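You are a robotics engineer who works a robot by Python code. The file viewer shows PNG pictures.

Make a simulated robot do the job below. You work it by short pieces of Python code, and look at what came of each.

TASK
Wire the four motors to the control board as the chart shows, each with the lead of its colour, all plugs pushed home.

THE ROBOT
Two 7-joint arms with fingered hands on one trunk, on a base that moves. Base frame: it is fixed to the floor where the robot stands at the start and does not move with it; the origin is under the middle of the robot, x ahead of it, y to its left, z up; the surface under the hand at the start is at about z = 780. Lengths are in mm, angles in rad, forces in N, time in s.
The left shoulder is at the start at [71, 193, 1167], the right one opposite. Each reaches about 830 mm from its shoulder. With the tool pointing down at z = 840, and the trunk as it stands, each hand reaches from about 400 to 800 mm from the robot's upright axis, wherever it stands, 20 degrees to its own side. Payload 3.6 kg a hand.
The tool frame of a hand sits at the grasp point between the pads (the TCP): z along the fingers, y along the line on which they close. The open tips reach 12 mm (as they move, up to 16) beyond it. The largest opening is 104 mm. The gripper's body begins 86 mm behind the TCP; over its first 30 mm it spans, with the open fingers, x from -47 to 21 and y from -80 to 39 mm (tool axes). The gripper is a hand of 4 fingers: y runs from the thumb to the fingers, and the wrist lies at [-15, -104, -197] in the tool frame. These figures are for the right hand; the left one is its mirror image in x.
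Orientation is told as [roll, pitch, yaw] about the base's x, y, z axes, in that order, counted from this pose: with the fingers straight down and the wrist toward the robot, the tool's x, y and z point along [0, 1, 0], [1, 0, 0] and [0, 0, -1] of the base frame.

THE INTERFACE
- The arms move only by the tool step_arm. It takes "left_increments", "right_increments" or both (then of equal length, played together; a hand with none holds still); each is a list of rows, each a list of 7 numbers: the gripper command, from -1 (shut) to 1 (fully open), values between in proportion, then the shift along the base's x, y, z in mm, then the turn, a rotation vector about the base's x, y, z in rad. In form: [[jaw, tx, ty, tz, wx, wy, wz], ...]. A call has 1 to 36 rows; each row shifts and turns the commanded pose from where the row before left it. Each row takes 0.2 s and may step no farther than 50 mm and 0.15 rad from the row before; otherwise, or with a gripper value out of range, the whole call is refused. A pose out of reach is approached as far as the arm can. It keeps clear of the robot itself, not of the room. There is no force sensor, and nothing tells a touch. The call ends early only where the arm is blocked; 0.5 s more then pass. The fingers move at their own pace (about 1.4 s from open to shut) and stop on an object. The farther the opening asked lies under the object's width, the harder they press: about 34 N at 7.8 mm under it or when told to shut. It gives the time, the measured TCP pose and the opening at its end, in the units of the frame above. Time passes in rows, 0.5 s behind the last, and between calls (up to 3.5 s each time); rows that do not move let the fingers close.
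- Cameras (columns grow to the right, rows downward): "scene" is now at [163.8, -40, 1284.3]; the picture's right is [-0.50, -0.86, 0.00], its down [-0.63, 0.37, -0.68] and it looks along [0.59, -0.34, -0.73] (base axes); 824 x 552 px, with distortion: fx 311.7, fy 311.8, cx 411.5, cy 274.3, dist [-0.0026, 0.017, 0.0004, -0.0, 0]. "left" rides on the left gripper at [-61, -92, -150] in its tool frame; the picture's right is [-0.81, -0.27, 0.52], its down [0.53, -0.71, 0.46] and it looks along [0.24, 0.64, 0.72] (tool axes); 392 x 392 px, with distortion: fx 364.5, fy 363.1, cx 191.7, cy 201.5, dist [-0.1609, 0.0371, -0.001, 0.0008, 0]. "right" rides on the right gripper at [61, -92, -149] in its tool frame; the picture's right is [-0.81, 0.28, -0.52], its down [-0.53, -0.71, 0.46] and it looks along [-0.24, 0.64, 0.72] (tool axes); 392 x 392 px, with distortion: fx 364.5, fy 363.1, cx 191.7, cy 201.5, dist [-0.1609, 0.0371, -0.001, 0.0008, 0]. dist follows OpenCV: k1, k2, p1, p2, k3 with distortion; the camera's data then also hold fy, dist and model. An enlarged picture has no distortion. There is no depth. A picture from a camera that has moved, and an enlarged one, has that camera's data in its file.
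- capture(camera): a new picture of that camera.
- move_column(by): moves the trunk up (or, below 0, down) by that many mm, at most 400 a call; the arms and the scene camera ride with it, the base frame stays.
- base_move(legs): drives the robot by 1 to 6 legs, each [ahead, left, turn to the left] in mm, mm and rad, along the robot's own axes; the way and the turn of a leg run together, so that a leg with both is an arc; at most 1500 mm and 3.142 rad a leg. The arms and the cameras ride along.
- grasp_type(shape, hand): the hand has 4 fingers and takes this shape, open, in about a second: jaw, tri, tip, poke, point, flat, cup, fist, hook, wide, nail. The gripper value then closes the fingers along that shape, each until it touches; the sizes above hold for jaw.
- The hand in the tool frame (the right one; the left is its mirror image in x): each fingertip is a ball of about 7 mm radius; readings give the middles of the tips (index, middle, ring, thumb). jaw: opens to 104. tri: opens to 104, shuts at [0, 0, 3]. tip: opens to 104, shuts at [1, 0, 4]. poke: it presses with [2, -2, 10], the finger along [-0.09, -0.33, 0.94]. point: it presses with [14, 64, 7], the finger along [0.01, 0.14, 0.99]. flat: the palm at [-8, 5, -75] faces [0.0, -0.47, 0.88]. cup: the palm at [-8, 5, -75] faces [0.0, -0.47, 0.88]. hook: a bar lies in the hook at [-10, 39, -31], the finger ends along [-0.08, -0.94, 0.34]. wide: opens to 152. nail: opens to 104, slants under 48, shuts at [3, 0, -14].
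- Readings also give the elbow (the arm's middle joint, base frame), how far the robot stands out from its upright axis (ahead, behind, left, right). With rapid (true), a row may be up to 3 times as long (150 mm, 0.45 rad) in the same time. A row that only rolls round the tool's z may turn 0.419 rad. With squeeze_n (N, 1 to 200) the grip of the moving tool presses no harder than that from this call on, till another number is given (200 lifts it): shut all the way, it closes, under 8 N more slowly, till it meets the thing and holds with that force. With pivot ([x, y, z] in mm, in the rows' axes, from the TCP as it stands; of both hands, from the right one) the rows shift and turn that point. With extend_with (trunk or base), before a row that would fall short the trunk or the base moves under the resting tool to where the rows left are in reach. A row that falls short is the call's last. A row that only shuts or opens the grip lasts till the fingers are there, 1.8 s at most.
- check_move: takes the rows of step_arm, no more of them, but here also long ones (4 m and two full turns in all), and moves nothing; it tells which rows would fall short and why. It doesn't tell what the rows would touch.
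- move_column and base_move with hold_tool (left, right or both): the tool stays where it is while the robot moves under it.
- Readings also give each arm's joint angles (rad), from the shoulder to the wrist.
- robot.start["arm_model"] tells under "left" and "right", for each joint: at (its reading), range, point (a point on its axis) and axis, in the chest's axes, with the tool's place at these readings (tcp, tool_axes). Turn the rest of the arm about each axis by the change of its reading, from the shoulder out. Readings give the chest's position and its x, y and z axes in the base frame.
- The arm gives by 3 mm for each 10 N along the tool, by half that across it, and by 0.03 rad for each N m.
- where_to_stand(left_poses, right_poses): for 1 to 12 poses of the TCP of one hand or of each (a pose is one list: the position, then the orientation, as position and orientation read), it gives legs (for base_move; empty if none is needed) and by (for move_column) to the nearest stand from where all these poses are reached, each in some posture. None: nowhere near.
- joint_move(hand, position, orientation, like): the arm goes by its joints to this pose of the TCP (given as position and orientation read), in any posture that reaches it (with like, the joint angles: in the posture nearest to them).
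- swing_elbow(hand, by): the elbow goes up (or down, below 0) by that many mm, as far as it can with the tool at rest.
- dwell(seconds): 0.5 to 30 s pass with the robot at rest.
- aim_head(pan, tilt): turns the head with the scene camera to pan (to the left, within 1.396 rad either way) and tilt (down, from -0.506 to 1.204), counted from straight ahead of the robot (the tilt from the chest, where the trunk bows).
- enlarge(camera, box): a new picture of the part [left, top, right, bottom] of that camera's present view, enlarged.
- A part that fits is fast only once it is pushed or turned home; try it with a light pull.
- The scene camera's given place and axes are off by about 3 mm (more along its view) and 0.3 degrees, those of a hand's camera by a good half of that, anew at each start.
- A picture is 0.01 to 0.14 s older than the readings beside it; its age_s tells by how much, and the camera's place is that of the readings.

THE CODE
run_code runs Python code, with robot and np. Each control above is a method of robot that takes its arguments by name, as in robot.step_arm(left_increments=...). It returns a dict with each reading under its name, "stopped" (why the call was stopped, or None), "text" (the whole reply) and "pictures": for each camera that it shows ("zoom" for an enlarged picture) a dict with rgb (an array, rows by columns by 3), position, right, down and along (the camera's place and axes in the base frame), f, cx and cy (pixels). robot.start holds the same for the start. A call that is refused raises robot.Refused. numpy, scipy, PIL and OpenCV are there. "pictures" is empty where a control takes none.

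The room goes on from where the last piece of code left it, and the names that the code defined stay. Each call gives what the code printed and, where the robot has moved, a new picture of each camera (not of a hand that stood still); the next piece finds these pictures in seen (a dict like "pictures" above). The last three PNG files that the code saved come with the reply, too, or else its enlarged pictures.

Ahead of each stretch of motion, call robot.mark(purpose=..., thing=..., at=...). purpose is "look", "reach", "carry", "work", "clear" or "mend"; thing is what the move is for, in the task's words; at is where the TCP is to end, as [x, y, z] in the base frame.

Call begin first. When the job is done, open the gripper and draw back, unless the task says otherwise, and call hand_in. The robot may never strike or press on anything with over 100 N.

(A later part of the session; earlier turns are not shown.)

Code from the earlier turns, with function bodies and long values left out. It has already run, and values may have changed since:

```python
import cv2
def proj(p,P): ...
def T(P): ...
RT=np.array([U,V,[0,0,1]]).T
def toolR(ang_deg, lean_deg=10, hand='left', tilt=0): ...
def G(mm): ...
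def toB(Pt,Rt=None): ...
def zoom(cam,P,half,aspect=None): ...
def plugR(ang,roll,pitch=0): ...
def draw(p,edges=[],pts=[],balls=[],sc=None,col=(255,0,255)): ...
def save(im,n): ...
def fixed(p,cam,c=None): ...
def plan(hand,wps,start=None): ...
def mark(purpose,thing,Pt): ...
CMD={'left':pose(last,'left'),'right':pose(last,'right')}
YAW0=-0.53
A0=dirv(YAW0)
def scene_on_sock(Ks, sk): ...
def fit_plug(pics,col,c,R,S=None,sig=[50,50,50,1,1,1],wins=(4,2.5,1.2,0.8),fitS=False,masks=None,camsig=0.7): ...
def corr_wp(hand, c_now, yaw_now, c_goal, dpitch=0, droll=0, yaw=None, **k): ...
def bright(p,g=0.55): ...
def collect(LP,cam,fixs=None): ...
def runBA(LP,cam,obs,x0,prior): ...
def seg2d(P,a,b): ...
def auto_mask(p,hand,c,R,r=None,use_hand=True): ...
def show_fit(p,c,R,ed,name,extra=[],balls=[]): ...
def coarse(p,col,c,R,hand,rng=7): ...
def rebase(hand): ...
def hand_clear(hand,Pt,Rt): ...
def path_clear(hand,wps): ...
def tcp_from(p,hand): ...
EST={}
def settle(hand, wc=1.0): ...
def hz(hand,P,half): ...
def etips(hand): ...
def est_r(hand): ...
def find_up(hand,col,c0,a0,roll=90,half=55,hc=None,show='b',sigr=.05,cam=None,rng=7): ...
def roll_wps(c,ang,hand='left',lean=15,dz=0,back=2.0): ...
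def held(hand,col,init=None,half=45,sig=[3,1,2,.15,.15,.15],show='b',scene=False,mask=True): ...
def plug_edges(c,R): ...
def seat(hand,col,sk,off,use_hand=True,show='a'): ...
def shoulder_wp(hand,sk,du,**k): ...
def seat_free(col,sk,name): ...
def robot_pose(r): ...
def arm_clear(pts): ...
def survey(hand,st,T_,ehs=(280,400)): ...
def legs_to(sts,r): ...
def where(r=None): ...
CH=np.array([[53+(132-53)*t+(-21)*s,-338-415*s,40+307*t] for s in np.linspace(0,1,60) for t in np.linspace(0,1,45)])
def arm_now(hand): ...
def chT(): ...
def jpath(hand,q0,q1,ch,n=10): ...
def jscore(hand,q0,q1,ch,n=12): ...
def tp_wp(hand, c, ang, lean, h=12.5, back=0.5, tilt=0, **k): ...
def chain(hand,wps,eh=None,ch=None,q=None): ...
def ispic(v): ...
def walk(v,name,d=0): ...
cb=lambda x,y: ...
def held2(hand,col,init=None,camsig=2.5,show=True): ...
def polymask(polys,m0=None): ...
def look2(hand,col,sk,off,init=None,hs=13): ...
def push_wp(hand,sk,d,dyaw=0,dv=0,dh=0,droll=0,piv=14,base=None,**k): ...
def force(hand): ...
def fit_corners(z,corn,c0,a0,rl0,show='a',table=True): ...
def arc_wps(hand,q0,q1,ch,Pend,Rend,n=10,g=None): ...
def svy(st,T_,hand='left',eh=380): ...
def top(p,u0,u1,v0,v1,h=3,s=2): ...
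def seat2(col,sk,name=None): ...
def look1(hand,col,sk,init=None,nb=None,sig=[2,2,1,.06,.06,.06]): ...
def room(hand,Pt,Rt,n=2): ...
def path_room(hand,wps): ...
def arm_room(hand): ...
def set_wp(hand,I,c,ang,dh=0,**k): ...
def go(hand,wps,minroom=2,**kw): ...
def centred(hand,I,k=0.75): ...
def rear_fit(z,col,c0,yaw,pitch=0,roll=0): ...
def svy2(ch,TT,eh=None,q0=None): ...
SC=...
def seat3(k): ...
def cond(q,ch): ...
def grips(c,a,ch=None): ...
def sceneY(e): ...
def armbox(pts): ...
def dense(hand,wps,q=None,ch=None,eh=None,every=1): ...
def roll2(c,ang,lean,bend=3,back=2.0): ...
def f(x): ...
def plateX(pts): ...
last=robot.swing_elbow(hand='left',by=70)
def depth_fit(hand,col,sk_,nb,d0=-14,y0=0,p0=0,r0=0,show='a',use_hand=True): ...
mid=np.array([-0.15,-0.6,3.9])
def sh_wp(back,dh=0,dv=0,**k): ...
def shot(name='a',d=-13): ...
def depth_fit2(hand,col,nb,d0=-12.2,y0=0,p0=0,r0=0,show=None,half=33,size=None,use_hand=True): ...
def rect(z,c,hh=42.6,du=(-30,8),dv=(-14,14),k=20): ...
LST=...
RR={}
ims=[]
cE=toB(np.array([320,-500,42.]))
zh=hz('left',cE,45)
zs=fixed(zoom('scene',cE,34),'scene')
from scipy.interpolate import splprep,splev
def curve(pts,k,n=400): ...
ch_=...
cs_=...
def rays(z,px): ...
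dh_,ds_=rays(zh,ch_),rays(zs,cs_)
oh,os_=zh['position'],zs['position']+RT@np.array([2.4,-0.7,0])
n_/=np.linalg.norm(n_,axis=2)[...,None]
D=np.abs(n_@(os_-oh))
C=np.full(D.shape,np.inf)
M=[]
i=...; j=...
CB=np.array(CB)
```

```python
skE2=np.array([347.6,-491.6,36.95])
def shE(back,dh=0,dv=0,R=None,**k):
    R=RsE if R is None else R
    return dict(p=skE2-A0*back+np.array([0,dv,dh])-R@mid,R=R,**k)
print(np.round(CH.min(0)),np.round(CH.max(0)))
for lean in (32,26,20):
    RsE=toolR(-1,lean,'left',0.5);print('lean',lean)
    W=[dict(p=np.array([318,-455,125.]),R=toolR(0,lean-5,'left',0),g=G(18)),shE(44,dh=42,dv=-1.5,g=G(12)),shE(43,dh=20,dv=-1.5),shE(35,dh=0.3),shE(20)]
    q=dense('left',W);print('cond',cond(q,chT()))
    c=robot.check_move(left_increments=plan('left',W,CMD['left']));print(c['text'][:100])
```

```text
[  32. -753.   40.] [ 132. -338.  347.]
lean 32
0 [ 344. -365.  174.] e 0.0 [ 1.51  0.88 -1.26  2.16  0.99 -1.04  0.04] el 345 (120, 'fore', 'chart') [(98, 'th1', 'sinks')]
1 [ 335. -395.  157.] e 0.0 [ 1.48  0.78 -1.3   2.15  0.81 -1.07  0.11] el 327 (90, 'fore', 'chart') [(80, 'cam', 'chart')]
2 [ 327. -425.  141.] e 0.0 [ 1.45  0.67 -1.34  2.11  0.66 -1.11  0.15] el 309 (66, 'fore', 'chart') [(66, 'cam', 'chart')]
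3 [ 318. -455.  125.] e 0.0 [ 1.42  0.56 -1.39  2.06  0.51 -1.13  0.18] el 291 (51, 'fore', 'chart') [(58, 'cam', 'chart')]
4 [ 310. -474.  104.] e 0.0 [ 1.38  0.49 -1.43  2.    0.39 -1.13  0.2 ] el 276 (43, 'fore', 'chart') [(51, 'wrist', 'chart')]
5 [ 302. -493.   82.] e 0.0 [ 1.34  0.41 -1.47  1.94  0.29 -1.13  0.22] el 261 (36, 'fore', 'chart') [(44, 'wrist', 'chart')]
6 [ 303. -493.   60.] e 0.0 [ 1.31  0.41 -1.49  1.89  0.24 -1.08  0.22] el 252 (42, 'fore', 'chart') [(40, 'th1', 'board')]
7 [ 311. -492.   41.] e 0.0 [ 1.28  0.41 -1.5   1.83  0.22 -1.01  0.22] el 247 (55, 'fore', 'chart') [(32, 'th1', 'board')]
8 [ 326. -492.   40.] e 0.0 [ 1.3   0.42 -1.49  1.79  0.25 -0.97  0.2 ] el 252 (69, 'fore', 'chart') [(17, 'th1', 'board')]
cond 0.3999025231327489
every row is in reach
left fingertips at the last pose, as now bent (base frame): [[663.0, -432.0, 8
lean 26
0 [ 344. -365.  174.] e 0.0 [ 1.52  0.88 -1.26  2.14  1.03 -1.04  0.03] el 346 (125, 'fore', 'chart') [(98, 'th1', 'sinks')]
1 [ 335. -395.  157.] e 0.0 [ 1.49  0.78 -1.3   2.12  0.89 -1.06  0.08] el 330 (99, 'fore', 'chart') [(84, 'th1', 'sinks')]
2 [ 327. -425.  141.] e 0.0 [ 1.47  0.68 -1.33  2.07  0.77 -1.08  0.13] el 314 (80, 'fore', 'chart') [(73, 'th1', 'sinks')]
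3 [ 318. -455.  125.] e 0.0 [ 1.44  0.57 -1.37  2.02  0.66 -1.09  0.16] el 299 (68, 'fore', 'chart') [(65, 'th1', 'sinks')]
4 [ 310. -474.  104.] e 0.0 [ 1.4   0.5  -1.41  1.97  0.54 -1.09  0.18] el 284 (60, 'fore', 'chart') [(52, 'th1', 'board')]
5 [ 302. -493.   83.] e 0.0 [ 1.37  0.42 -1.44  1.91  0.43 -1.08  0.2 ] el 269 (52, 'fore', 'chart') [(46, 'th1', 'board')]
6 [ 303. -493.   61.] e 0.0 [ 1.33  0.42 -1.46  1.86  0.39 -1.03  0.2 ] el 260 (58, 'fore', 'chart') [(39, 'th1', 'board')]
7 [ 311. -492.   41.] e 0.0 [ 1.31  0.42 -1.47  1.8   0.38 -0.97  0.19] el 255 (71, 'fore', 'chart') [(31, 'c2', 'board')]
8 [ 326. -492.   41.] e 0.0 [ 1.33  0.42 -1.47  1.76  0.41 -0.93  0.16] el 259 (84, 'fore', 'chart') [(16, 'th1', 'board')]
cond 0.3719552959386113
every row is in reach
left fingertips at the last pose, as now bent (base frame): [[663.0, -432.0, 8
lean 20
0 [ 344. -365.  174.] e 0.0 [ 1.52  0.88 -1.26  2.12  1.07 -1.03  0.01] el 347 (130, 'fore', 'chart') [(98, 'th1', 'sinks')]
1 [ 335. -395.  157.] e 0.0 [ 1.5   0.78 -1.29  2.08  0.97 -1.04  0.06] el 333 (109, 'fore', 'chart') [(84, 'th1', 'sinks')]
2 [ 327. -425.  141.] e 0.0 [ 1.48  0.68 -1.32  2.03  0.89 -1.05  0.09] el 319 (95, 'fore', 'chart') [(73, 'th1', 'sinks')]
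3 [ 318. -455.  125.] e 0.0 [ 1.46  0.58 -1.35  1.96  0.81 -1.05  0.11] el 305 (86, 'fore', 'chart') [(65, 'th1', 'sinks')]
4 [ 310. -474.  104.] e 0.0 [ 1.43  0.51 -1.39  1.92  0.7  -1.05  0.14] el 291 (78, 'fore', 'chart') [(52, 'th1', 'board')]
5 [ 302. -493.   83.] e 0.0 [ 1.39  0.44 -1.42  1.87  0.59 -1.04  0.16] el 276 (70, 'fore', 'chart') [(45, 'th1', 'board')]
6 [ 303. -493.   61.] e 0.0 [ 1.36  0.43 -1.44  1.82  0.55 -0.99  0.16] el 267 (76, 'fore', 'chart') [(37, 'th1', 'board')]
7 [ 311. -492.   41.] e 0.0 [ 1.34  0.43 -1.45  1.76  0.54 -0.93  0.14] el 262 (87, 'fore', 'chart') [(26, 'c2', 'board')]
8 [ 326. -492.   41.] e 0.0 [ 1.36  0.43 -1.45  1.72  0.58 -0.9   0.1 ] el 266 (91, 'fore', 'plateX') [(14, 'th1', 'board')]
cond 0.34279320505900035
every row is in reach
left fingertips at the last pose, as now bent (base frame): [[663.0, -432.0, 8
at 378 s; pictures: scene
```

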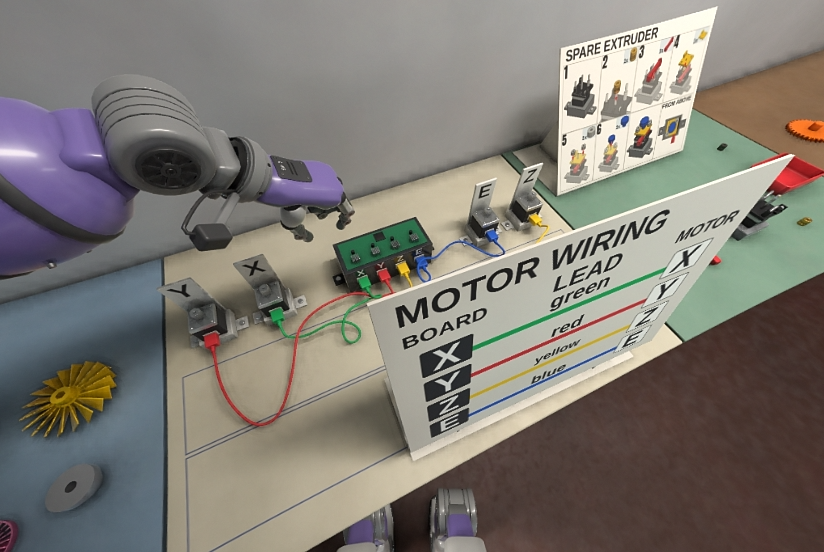

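```python
RsE=toolR(-1,30,'left',0.5)
mark('work','blue plug in board socket E',shE(29)['p'])
W=[dict(p=np.array([320,-455,128.]),R=toolR(0,25,'left',0),g=G(18)),shE(44,dh=42,dv=-1.5,g=G(12),n=3)]
go('left',W);settle('left',1);arm_room('left')
xE0=depth_fit2('left','blue',np.array([348.0,-491.8,37.2]),y0=-2.5,show='a',half=42)
xZ0=depth_fit2('left','yellow',np.array([348.3,-451.6,37.2]),half=46)
z=hz('left',toB(np.array([315,-485,50.])),85);Pe,Re=EST['left']
im=draw(dict(z,rgb=bright(z,.7)),plug_edges(toB(skE2-A0*12.2),RT@plugR(YAW0-2.6,2,-1.5)),pts=[toB(c[:3]) for c in CB[::8]],balls=[(Pe+Re@np.array(last['left_fingertips'][i]),7) for i in (0,3)]);save(im,'b')
```

```text
rows 7 least room [(47, 'th1', 'board', 6), (50, 'th1', 'board', 5), (57, 'th1', 'board', 4)]
t=379.8 left TCP [300.88, -493.65, 82.2] ang -1.2 lean 29.9 tilt -0.5 w 8.9 el [ 274.6  -105.49  265.9 ] q [1.375, 0.414, -1.482, 1.925, 0.342, -1.112, 0.236] stop None
   meas-cmd [-0.89, -0.36, -0.2] [-0.04, 0.15, 0.09]
   est [301.19, -493.25, 82.44] est-cmd [-0.58, 0.04, 0.04] cam-read [0.0, 0.8, 0.5]
arm room [(46, 'fore', 'chart'), (105, 'upper', 'plateY')] hand [(47, 'th1', 'board')]
sock [ 348.01 -491.63   37.2 ] S [21.  14.4] n 12 rms 0.065 sd [0.07 0.06 0.  ]
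    blue depth -12.25±0.39 yaw -1.8 pitch -1.0 roll 2.1 size +0.44 play [ 0.1  -0.06] 25
sock [ 348.28 -451.58   37.2 ] S [21.  14.4] n 14 rms 0.062 sd [0.06 0.05 0.  ]
    yellow depth -13.04±0.36 yaw -0.7 pitch 2.4 roll 0.1 size +0.76 play [-0.03  0.03] 37
at 380 s; pictures: scene, left, a.png, b.png
```

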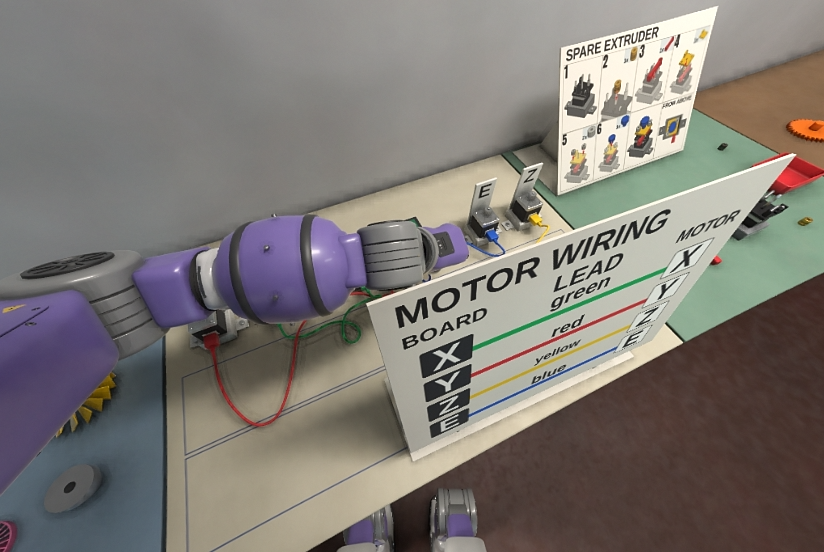

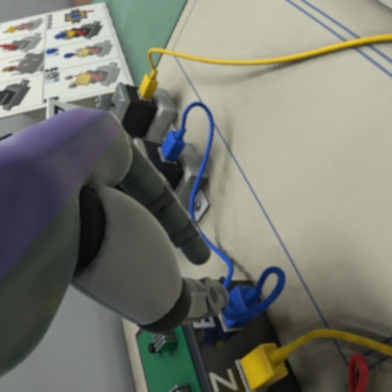

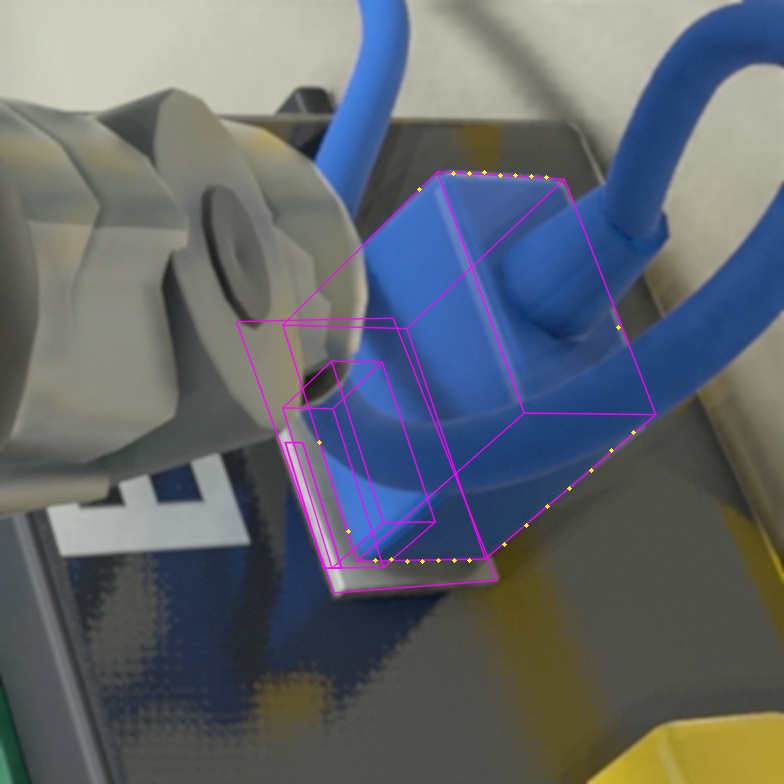

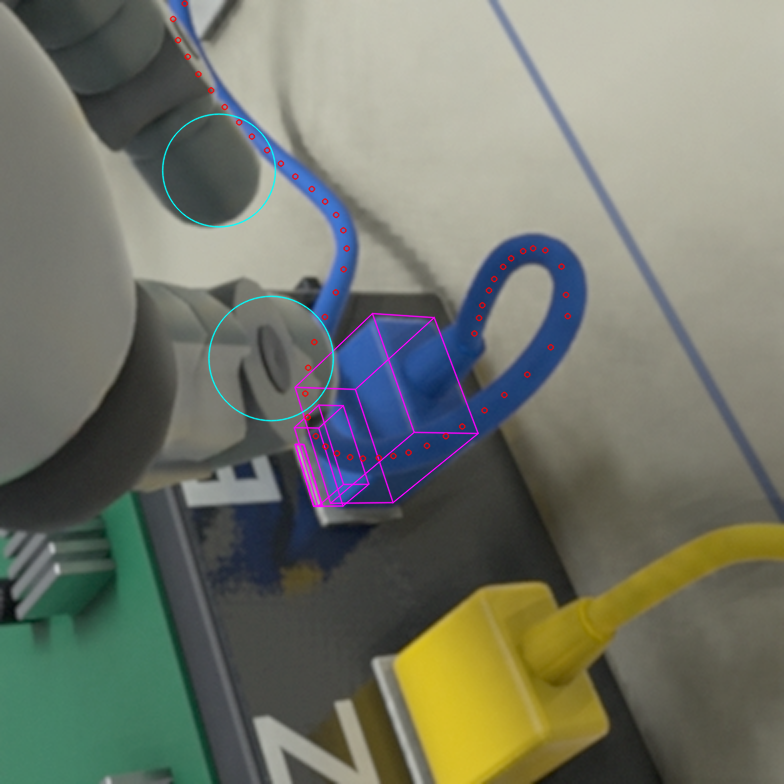

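```python
skE2=np.array([348.0,-491.6,36.95])
go('left',[shE(43.5,dh=20,dv=-1.0,n=3),shE(34.5,dh=0.0,dv=1.0,n=4)],minroom=-10)
settle('left',1);print(last['left_fingertips'])
def shotE(name='a',d=-12.2):
    z=hz('left',toB(skE2-A0*25+np.array([0,5,0])),85);Pe,Re=EST['left']
    tips=[Pe+Re@np.array(last['left_fingertips'][i]) for i in (0,3)];print('tips',[np.round(T(t),1) for t in tips])
    show_fit(z,toB(skE2+A0*d+[0,.5,-.3]),RT@plugR(YAW0-2,2,-1),np.zeros((0,2)),name,extra=plug_edges(toB(np.array([348.3,-451.6,36.7])-A0*11.9),RT@plugR(YAW0,0,-1)),balls=[(t,7) for t in tips])
    save(cv2.resize(bright(z,.7),None,fx=2.5,fy=2.5,interpolation=cv2.INTER_CUBIC),'b')
shotE()
```

```text
rows 7 least room [(31, 'th1', 'board', 6), (33, 'th1', 'board', 5), (35, 'th1', 'board', 4)]
t=381.7 left TCP [310.78, -492.03, 40.0] ang -1.3 lean 29.9 tilt -0.6 w 8.8 el [ 265.59 -102.12  252.4 ] q [1.311, 0.41, -1.501, 1.815, 0.279, -0.995, 0.223] stop None
   meas-cmd [-0.89, -1.15, -0.4] [0.07, 0.09, 0.03]
   est [311.4, -491.43, 40.33] est-cmd [-0.27, -0.55, -0.07] cam-read [1.0, 0.7, 0.6]
[[-1.2, 12.8, 5.0], [8.8, -4.0, -47.4], [25.6, -6.6, -55.3], [-0.2, -13.7, 3.1]]
tips [array([ 312.6, -504.2,   35.3]), array([ 313. , -477.7,   37.7])]
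at 382 s; pictures: scene, left, a.png, b.png
```

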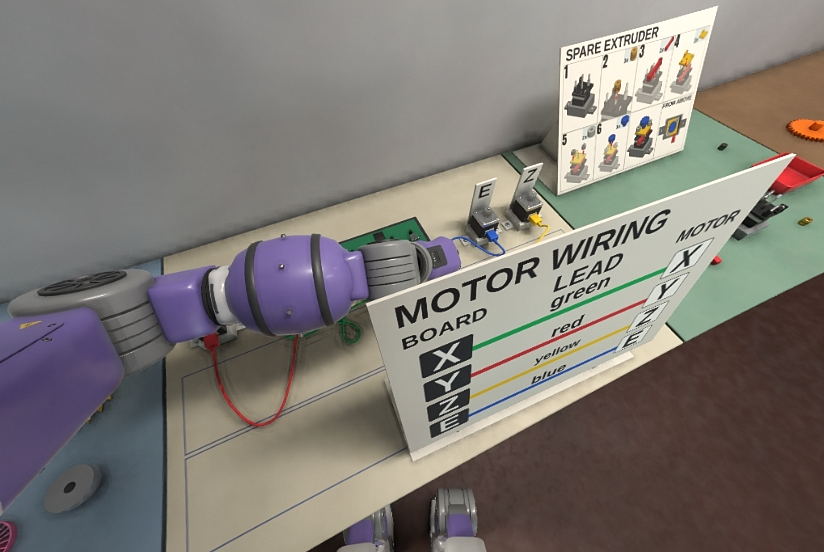

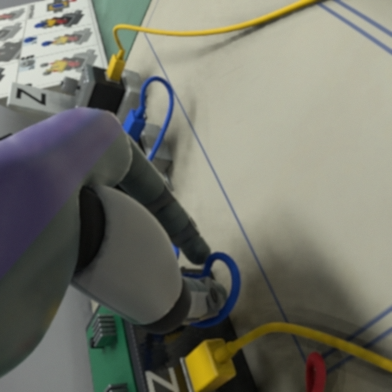

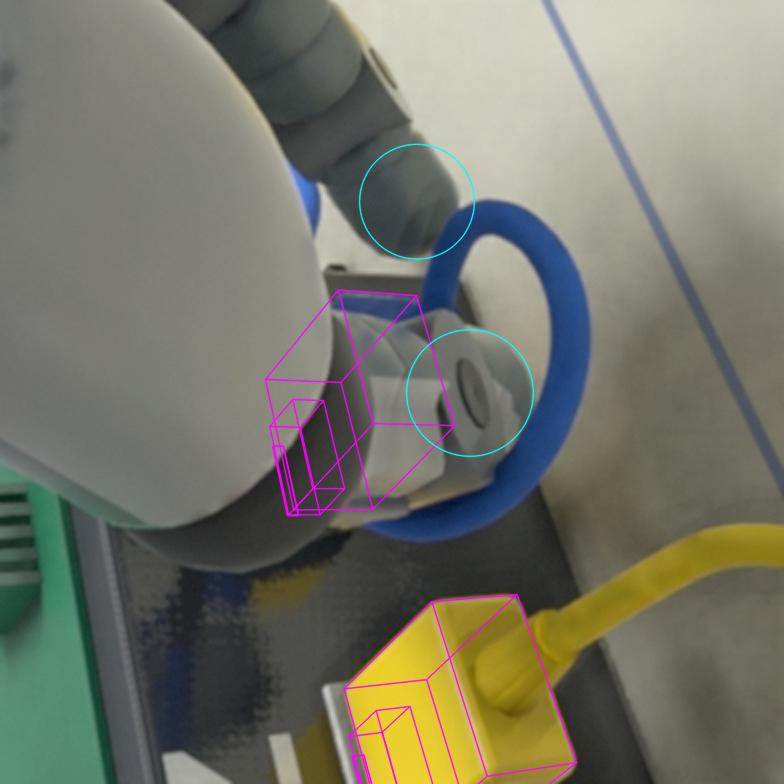

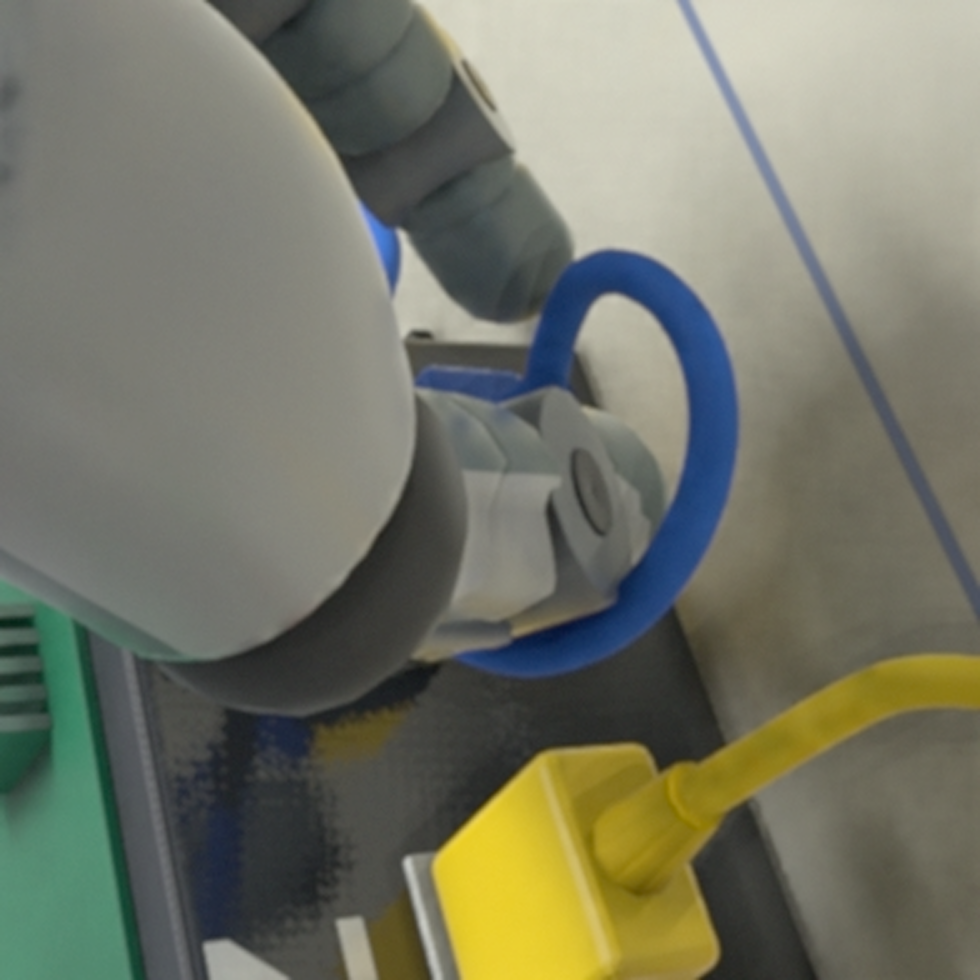

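```python
base=shE(29.4,dh=0,dv=1.0)
W=[shE(32.5,dh=0,dv=1.3,g=G(6.8),n=2),shE(29.4,dh=0,dv=1.3,n=2),
   push_wp('left',skE2,7.5,dh=-0.8,dv=0.2,base=base,n=3),
   push_wp('left',skE2,11.5,dyaw=2.5,dh=-0.2,dv=-0.4,base=base,n=3),
   push_wp('left',skE2,12.3,dyaw=-1.0,dh=-2.0,dv=0.2,base=base,n=2),
   push_wp('left',skE2,12.5,dyaw=1.0,dh=-0.9,dv=-0.2,base=base,n=2)]
go('left',W,minroom=-10,squeeze_n=33)
settle('left',0);force('left');print(last['left_fingertips'])
shotE(d=-11.7)
```

```text
rows 14 least room [(13, 'th1', 'board', 11), (13, 'th1', 'board', 12), (14, 'th1', 'board', 10)]
t=385.0 left TCP [320.4, -493.04, 40.3] ang -0.8 lean 29.4 tilt -0.2 w 5.8 el [ 265.89 -103.3   256.1 ] q [1.332, 0.412, -1.504, 1.782, 0.311, -0.963, 0.22] stop None
   meas-cmd [-8.87, -1.5, 0.8] [-0.27, 0.55, -0.68]
   est [320.11, -493.24, 40.7] est-cmd [-9.16, -1.7, 1.2] cam-read [-0.6, -0.4, 0.8]
F about [-52. -11.  -8.]
[[-1.5, 6.0, 3.2], [8.9, -2.4, -53.7], [25.0, -6.9, -62.0], [-4.6, -9.9, 3.2]]
tips [array([ 320.3, -499.2,   37.2]), array([ 317.8, -483.3,   35.7])]
at 385 s; pictures: scene, left, a.png, b.png
```

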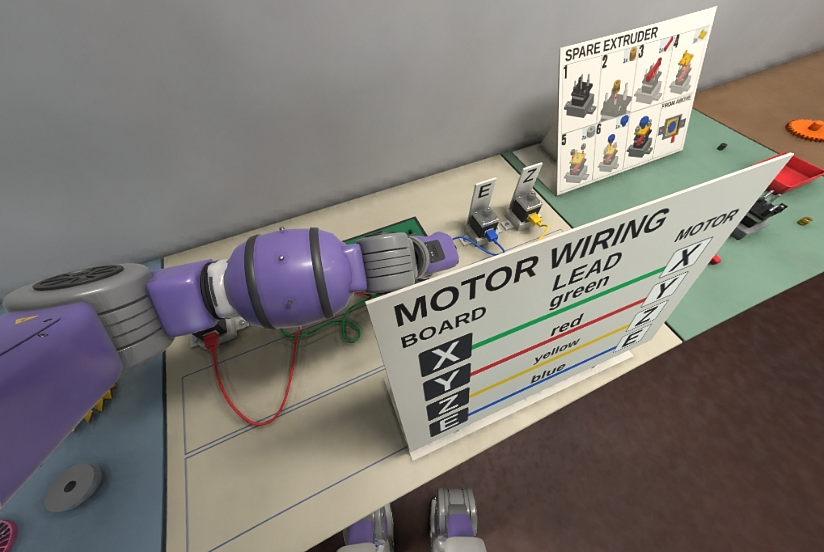

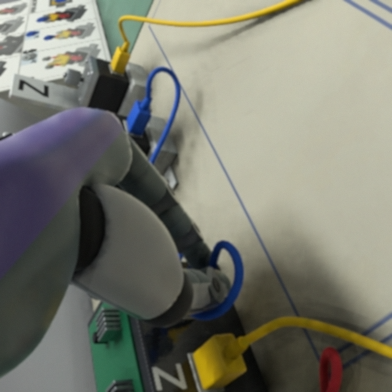

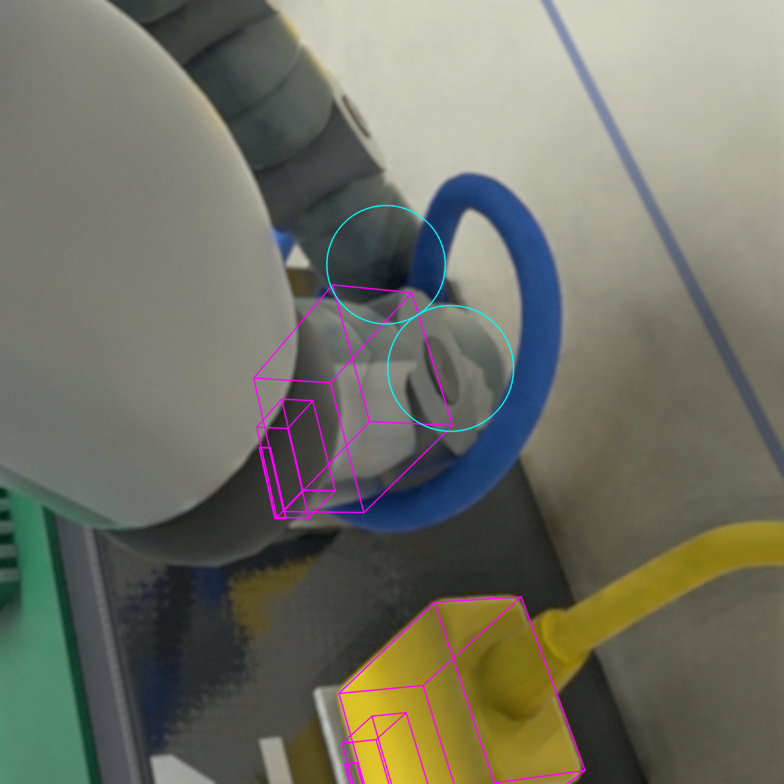

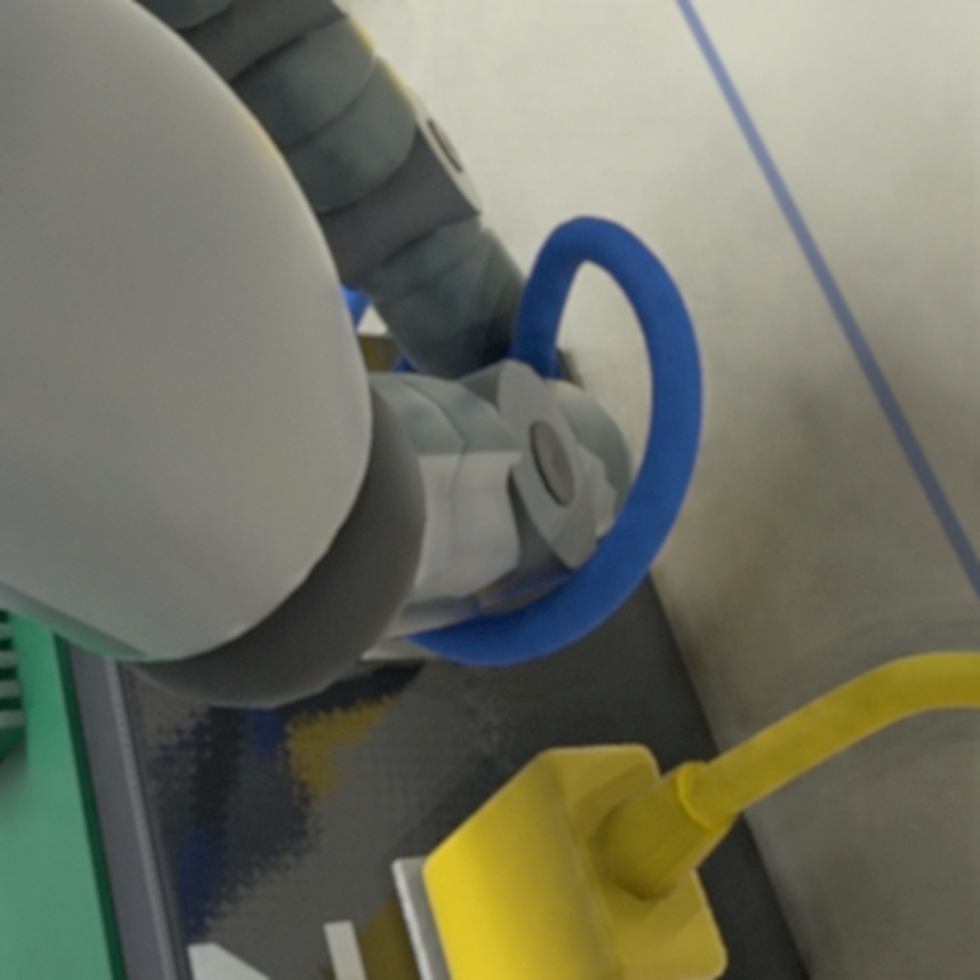

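```python
mark('clear','blue plug in board socket E',np.array([315,20,240.]))
W=[shE(28.2,dh=0,dv=0.7,n=3),shE(28.5,dh=0,dv=0.7,g=G(12),n=1),shE(32,dh=0.5,dv=0.7,n=2),shE(42.5,dh=20,dv=-1.0,n=3),shE(44,dh=42,dv=-1.5,n=2)]
go('left',W,minroom=-10);settle('left',1)
xE1=depth_fit2('left','blue',np.array([348.0,-491.8,37.2]),d0=-11.8,y0=0,show='a',half=42)
xZ1=depth_fit2('left','yellow',np.array([348.3,-451.6,37.2]),half=46)
z=hz('left',toB(np.array([315,-485,50.])),85);save(cv2.resize(bright(z,.7),None,fx=2.5,fy=2.5,interpolation=cv2.INTER_CUBIC),'b')
```

```text
rows 11 least room [(17, 'th1', 'board', 0), (21, 'th1', 'board', 1), (25, 'th1', 'board', 2)]
t=388.0 left TCP [302.79, -492.49, 81.8] ang -1.5 lean 29.8 tilt -0.9 w 10.9 el [ 274.52 -108.21  266.  ] q [1.368, 0.414, -1.471, 1.922, 0.347, -1.114, 0.22] stop None
   meas-cmd [0.62, 0.81, -0.6] [0.42, 0.2, 0.03]
   est [302.78, -492.57, 82.16] est-cmd [0.6, 0.72, -0.23] cam-read [0.6, 0.5, 0.5]
sock [ 348.   -491.86   37.2 ] S [21.  14.4] n 13 rms 0.058 sd [0.07 0.05 0.  ]
    blue depth -11.68±0.43 yaw 0.1 pitch 0.9 roll -0.0 size +0.45 play [ 0.02 -0.  ] 23
sock [ 348.25 -451.75   37.2 ] S [21.  14.4] n 19 rms 0.046 sd [0.06 0.03 0.  ]
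    yellow depth -12.86±0.34 yaw -0.4 pitch 1.5 roll 0.4 size +0.78 play [-0.01  0.02] 38
at 388 s; pictures: scene, left, a.png, b.png
```

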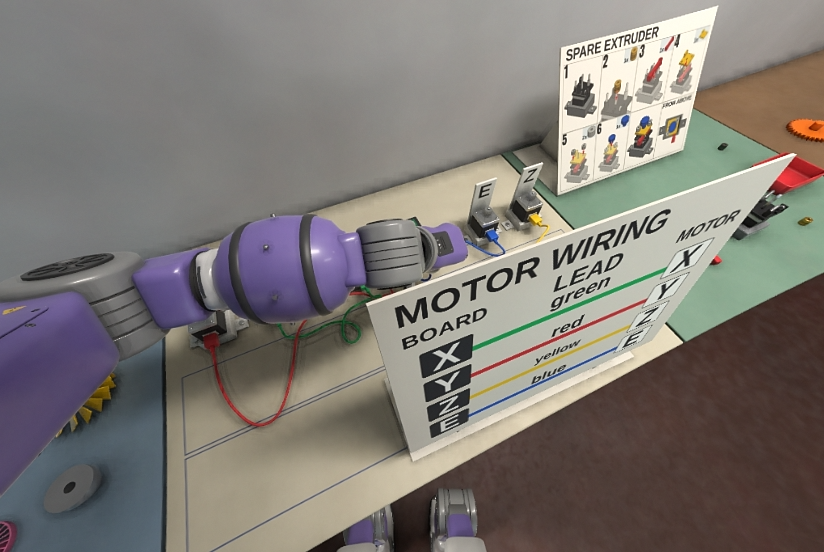

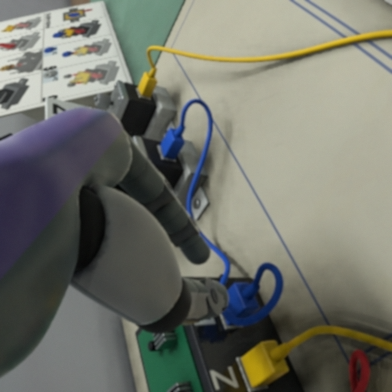

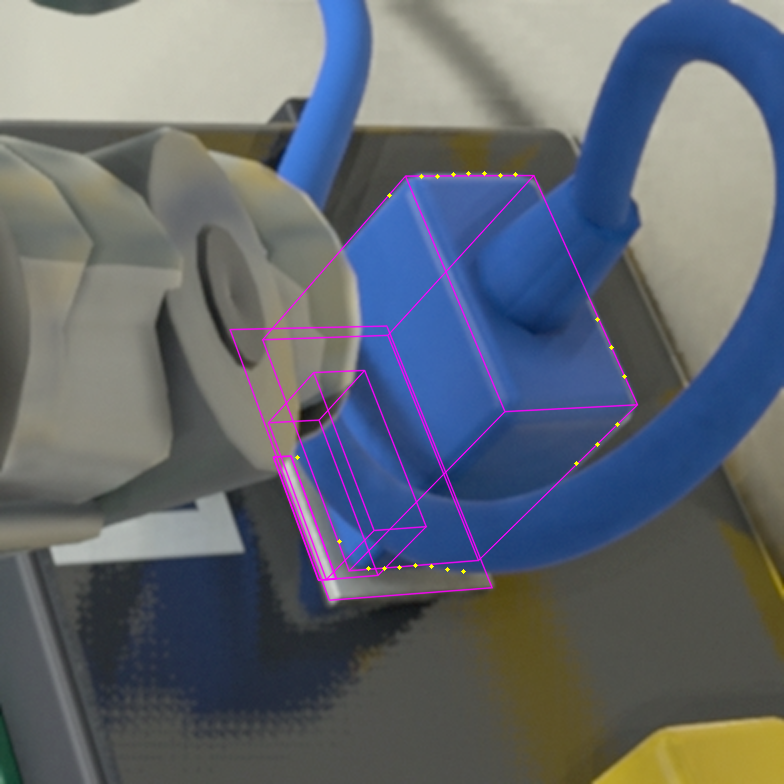

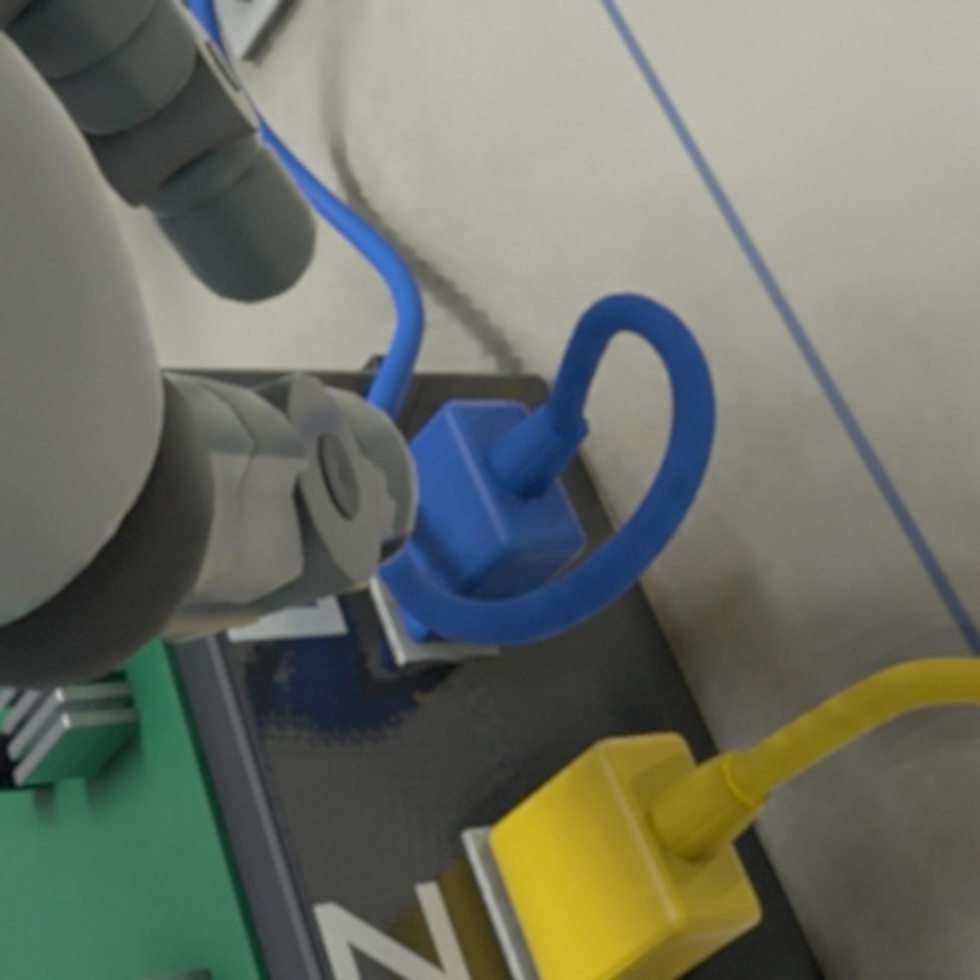

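```python
skE2=np.array([346.4,-656.3,36.95])
for lean in (28,20):
    RsE=toolR(-1,lean,'left',0.5);print('lean',lean)
    W=[dict(p=np.array([305,-530,95.]),R=toolR(-1,(lean+30)/2,'left',0)),dict(p=np.array([305,-625,95.]),R=RsE),shE(40,dh=38,dv=1.5,g=G(12)),shE(34.5,dh=0.0,dv=1.5),shE(17)]
    q=dense('left',W);print('cond',cond(q,chT()))
    c=robot.check_move(left_increments=plan('left',W,CMD['left']));print(c['text'][:160])
cE=toB(np.array([312,-640,35.]))
zh=hz('left',cE,55);zs=fixed(zoom('scene',cE,30),'scene')
save(cv2.resize(bright(zh,.7),None,fx=2.5,fy=2.5,interpolation=cv2.INTER_CUBIC),'b')
save(cv2.resize(bright(zs,.8),None,fx=1.5,fy=1.5,interpolation=cv2.INTER_CUBIC),'c')
```

```text
lean 28
0 [ 305. -530.   95.] e 0.0 [ 1.41  0.31 -1.45  1.82  0.4  -1.11  0.2 ] el 271 (46, 'fore', 'chart') [(50, 'th1', 'board')]
1 [ 305. -562.   95.] e 0.0 [ 1.43  0.21 -1.45  1.7   0.42 -1.1   0.19] el 273 (48, 'fore', 'chart') [(52, 'th1', 'board')]
2 [ 305. -593.   95.] e 0.0 [ 1.44  0.11 -1.44  1.57  0.44 -1.07  0.17] el 277 (50, 'fore', 'chart') [(58, 'ix1', 'motorE')]
3 [ 305. -625.   95.] e 0.0 [ 1.46  0.01 -1.44  1.42  0.47 -1.04  0.14] el 283 (53, 'fore', 'chart') [(55, 'ix1', 'motorE')]
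4 [ 305. -655.   78.] e 0.0 [ 1.45 -0.1  -1.45  1.23  0.46 -0.96  0.11] el 283 (50, 'fore', 'chart') [(41, 'th1', 'motorE')]
5 [ 310. -655.   40.] e 0.0 [ 1.4  -0.13 -1.48  1.11  0.43 -0.86  0.11] el 270 (47, 'fore', 'chart') [(31, 'th1', 'motorE')]
6 [ 328. -657.   40.] e 0.0 [ 1.42 -0.14 -1.47  1.04  0.47 -0.81  0.06] el 275 (50, 'fore', 'chart') [(14, 'th1', 'motorE')]
cond 0.2734390456890784
every row is in reach
left fingertips at the last pose, as now bent (base frame): [[652.0, -584.0, 816.0], [638.0, -567.0, 866.0], [649.0, -564.0, 881.0], [655.
lean 20
0 [ 305. -530.   95.] e 0.0 [ 1.42  0.32 -1.43  1.8   0.49 -1.09  0.18] el 275 (57, 'fore', 'chart') [(50, 'th1', 'board')]
1 [ 305. -562.   95.] e 0.0 [ 1.44  0.22 -1.42  1.67  0.54 -1.07  0.16] el 278 (63, 'fore', 'chart') [(52, 'th1', 'board')]
2 [ 305. -593.   95.] e 0.0 [ 1.46  0.12 -1.41  1.52  0.6  -1.04  0.12] el 283 (69, 'fore', 'chart') [(57, 'ix1', 'motorE')]
3 [ 305. -625.   95.] e 0.0 [ 1.48  0.01 -1.4   1.36  0.65 -1.    0.07] el 289 (69, 'fore', 'chart') [(54, 'ix1', 'motorE')]
4 [ 305. -655.   79.] e 0.0 [ 1.48 -0.1  -1.41  1.17  0.66 -0.93  0.03] el 290 (57, 'fore', 'chart') [(40, 'th1', 'motorE')]
5 [ 311. -655.   41.] e 0.0 [ 1.43 -0.13 -1.43  1.05  0.64 -0.82 -0.01] el 277 (53, 'fore', 'chart') [(25, 'c2', 'motorE')]
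6 [ 328. -657.   41.] e 0.0 [ 1.45 -0.14 -1.42  0.97  0.7  -0.78 -0.08] el 283 (50, 'upper', 'chart') [(12, 'th1', 'motorE')]
cond 0.2330744663060865
every row is in reach
left fingertips at the last pose, as now bent (base frame): [[652.0, -584.0, 816.0], [645.0, -568.0, 868.0], [658.0, -565.0, 881.0], [655.
at 388 s; pictures: scene, b.png, c.png
```

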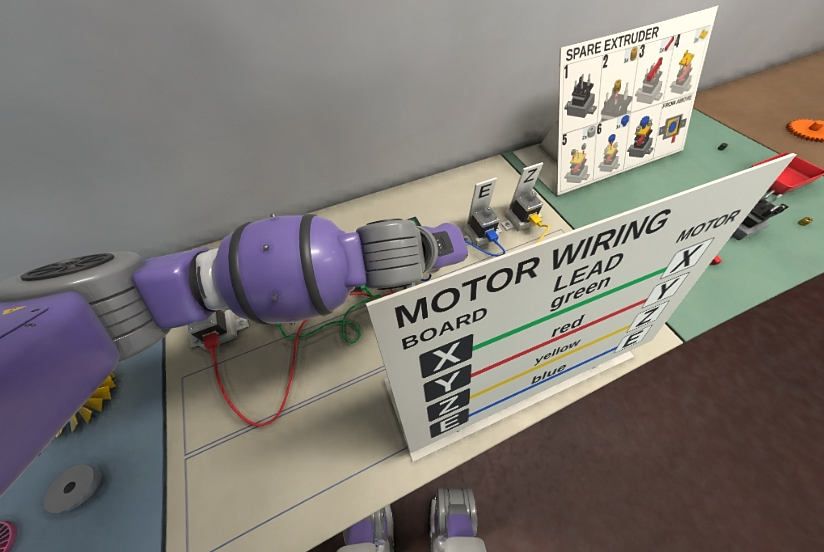

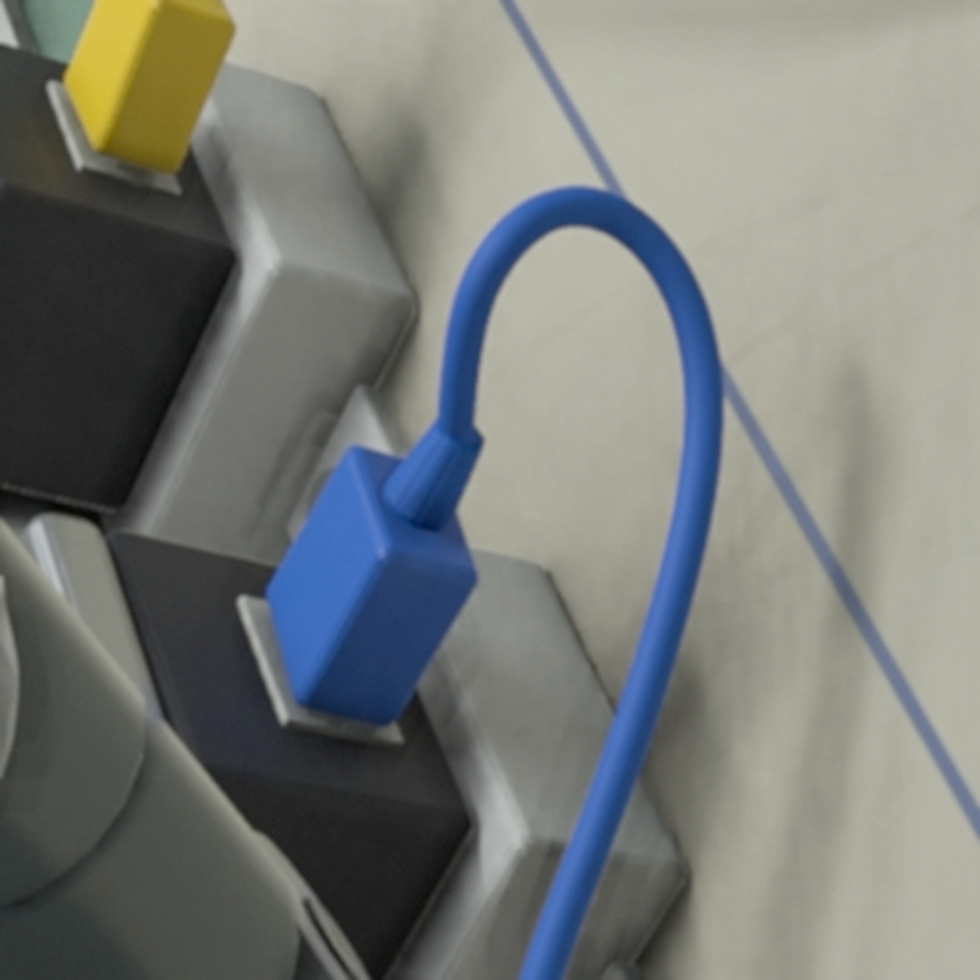

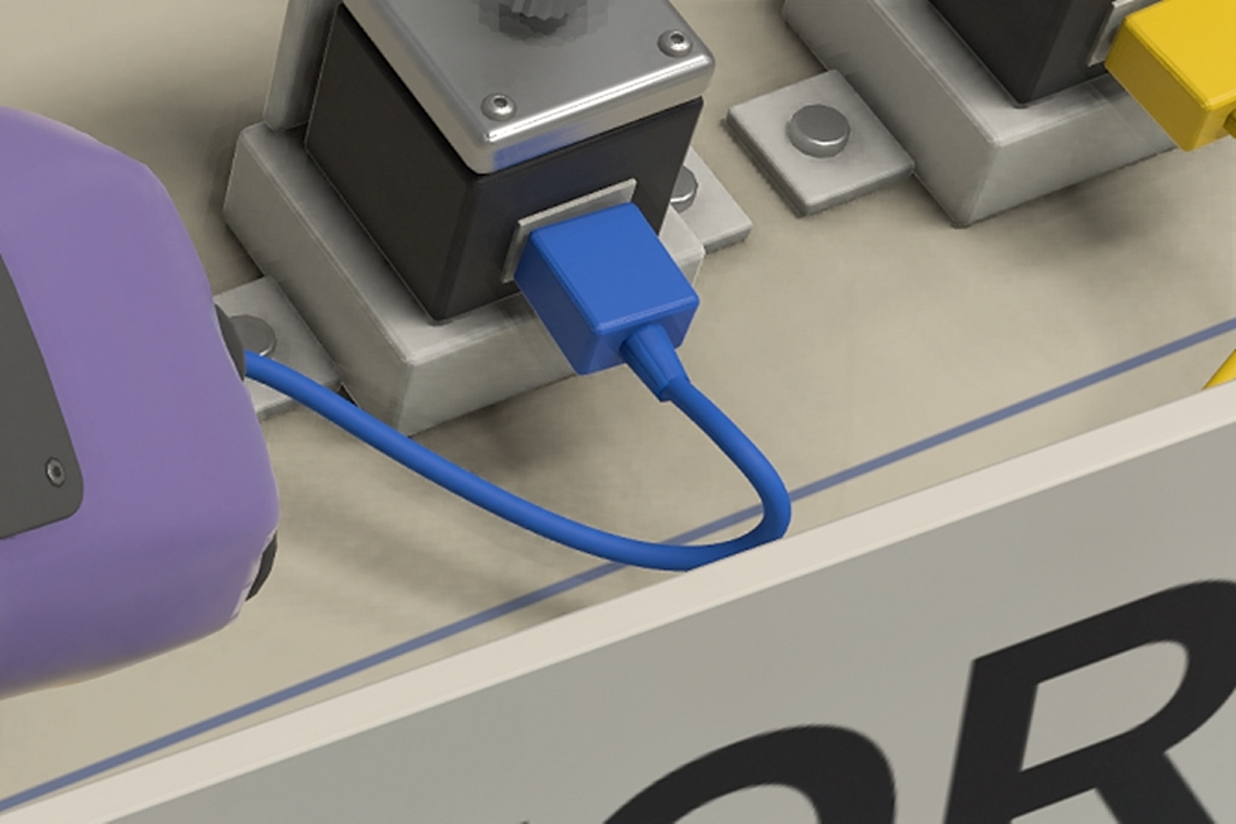

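```python
RsE=toolR(-1,25,'left',0.5)
mark('work','blue plug in motor E',shE(29,dv=1)['p'])
W=[dict(p=np.array([305,-530,93.]),R=toolR(-1,28,'left',0.3)),dict(p=np.array([305,-622,93.]),R=RsE),shE(40,dh=38,dv=1.5,n=2)]
go('left',W);settle('left',1);arm_room('left')
xE0=depth_fit2('left','blue',np.array([346.4,-656.3,37.2]),y0=-3.5,r0=2,show='a',half=42)
xZ0=depth_fit2('left','yellow',np.array([345.4,-766.3,37.2]),half=33,show='b')
print(last['left_fingertips'])
```

```text
rows 6 least room [(41, 'th1', 'motorE', 5), (48, 'th1', 'motorE', 4), (49, 'th1', 'board', 0)]
t=389.8 left TCP [303.88, -654.14, 78.3] ang -1.1 lean 25.2 tilt -0.7 w 10.9 el [ 242.52 -266.47  298.3 ] q [1.51, -0.103, -1.506, 1.204, 0.565, -0.923, 0.147] stop None
   meas-cmd [-1.0, 0.89, -0.24] [0.18, -0.21, 0.2]
   est [304.5, -654.75, 78.87] est-cmd [-0.38, 0.29, 0.32] cam-read [0.9, -0.9, 1.5]
arm room [(60, 'fore', 'chart'), (60, 'upper', 'chart')] hand [(42, 'th1', 'motorE')]
sock [ 347.48 -655.9    37.2 ] S [21.  14.4] n 11 rms 0.118 sd [0.1  0.08 0.  ]
    blue depth -12.16±0.31 yaw -2.9 pitch 0.1 roll 2.7 size +0.35 play [ 0.08 -0.04] 25
sock [ 343.43 -752.84   37.2 ] S [21.  14.4] n 3 rms 0.134 sd [ 0.47 49.64  0.  ]
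    yellow depth -13.58±1.04 yaw 5.5 pitch 0.3 roll -3.0 size +0.30 play [0. 0.] 5
[[-1.7, 13.1, 3.7], [9.1, -3.1, -46.1], [24.2, -7.6, -55.7], [0.3, -13.5, 2.6]]
at 390 s; pictures: scene, left, a.png, b.png
```

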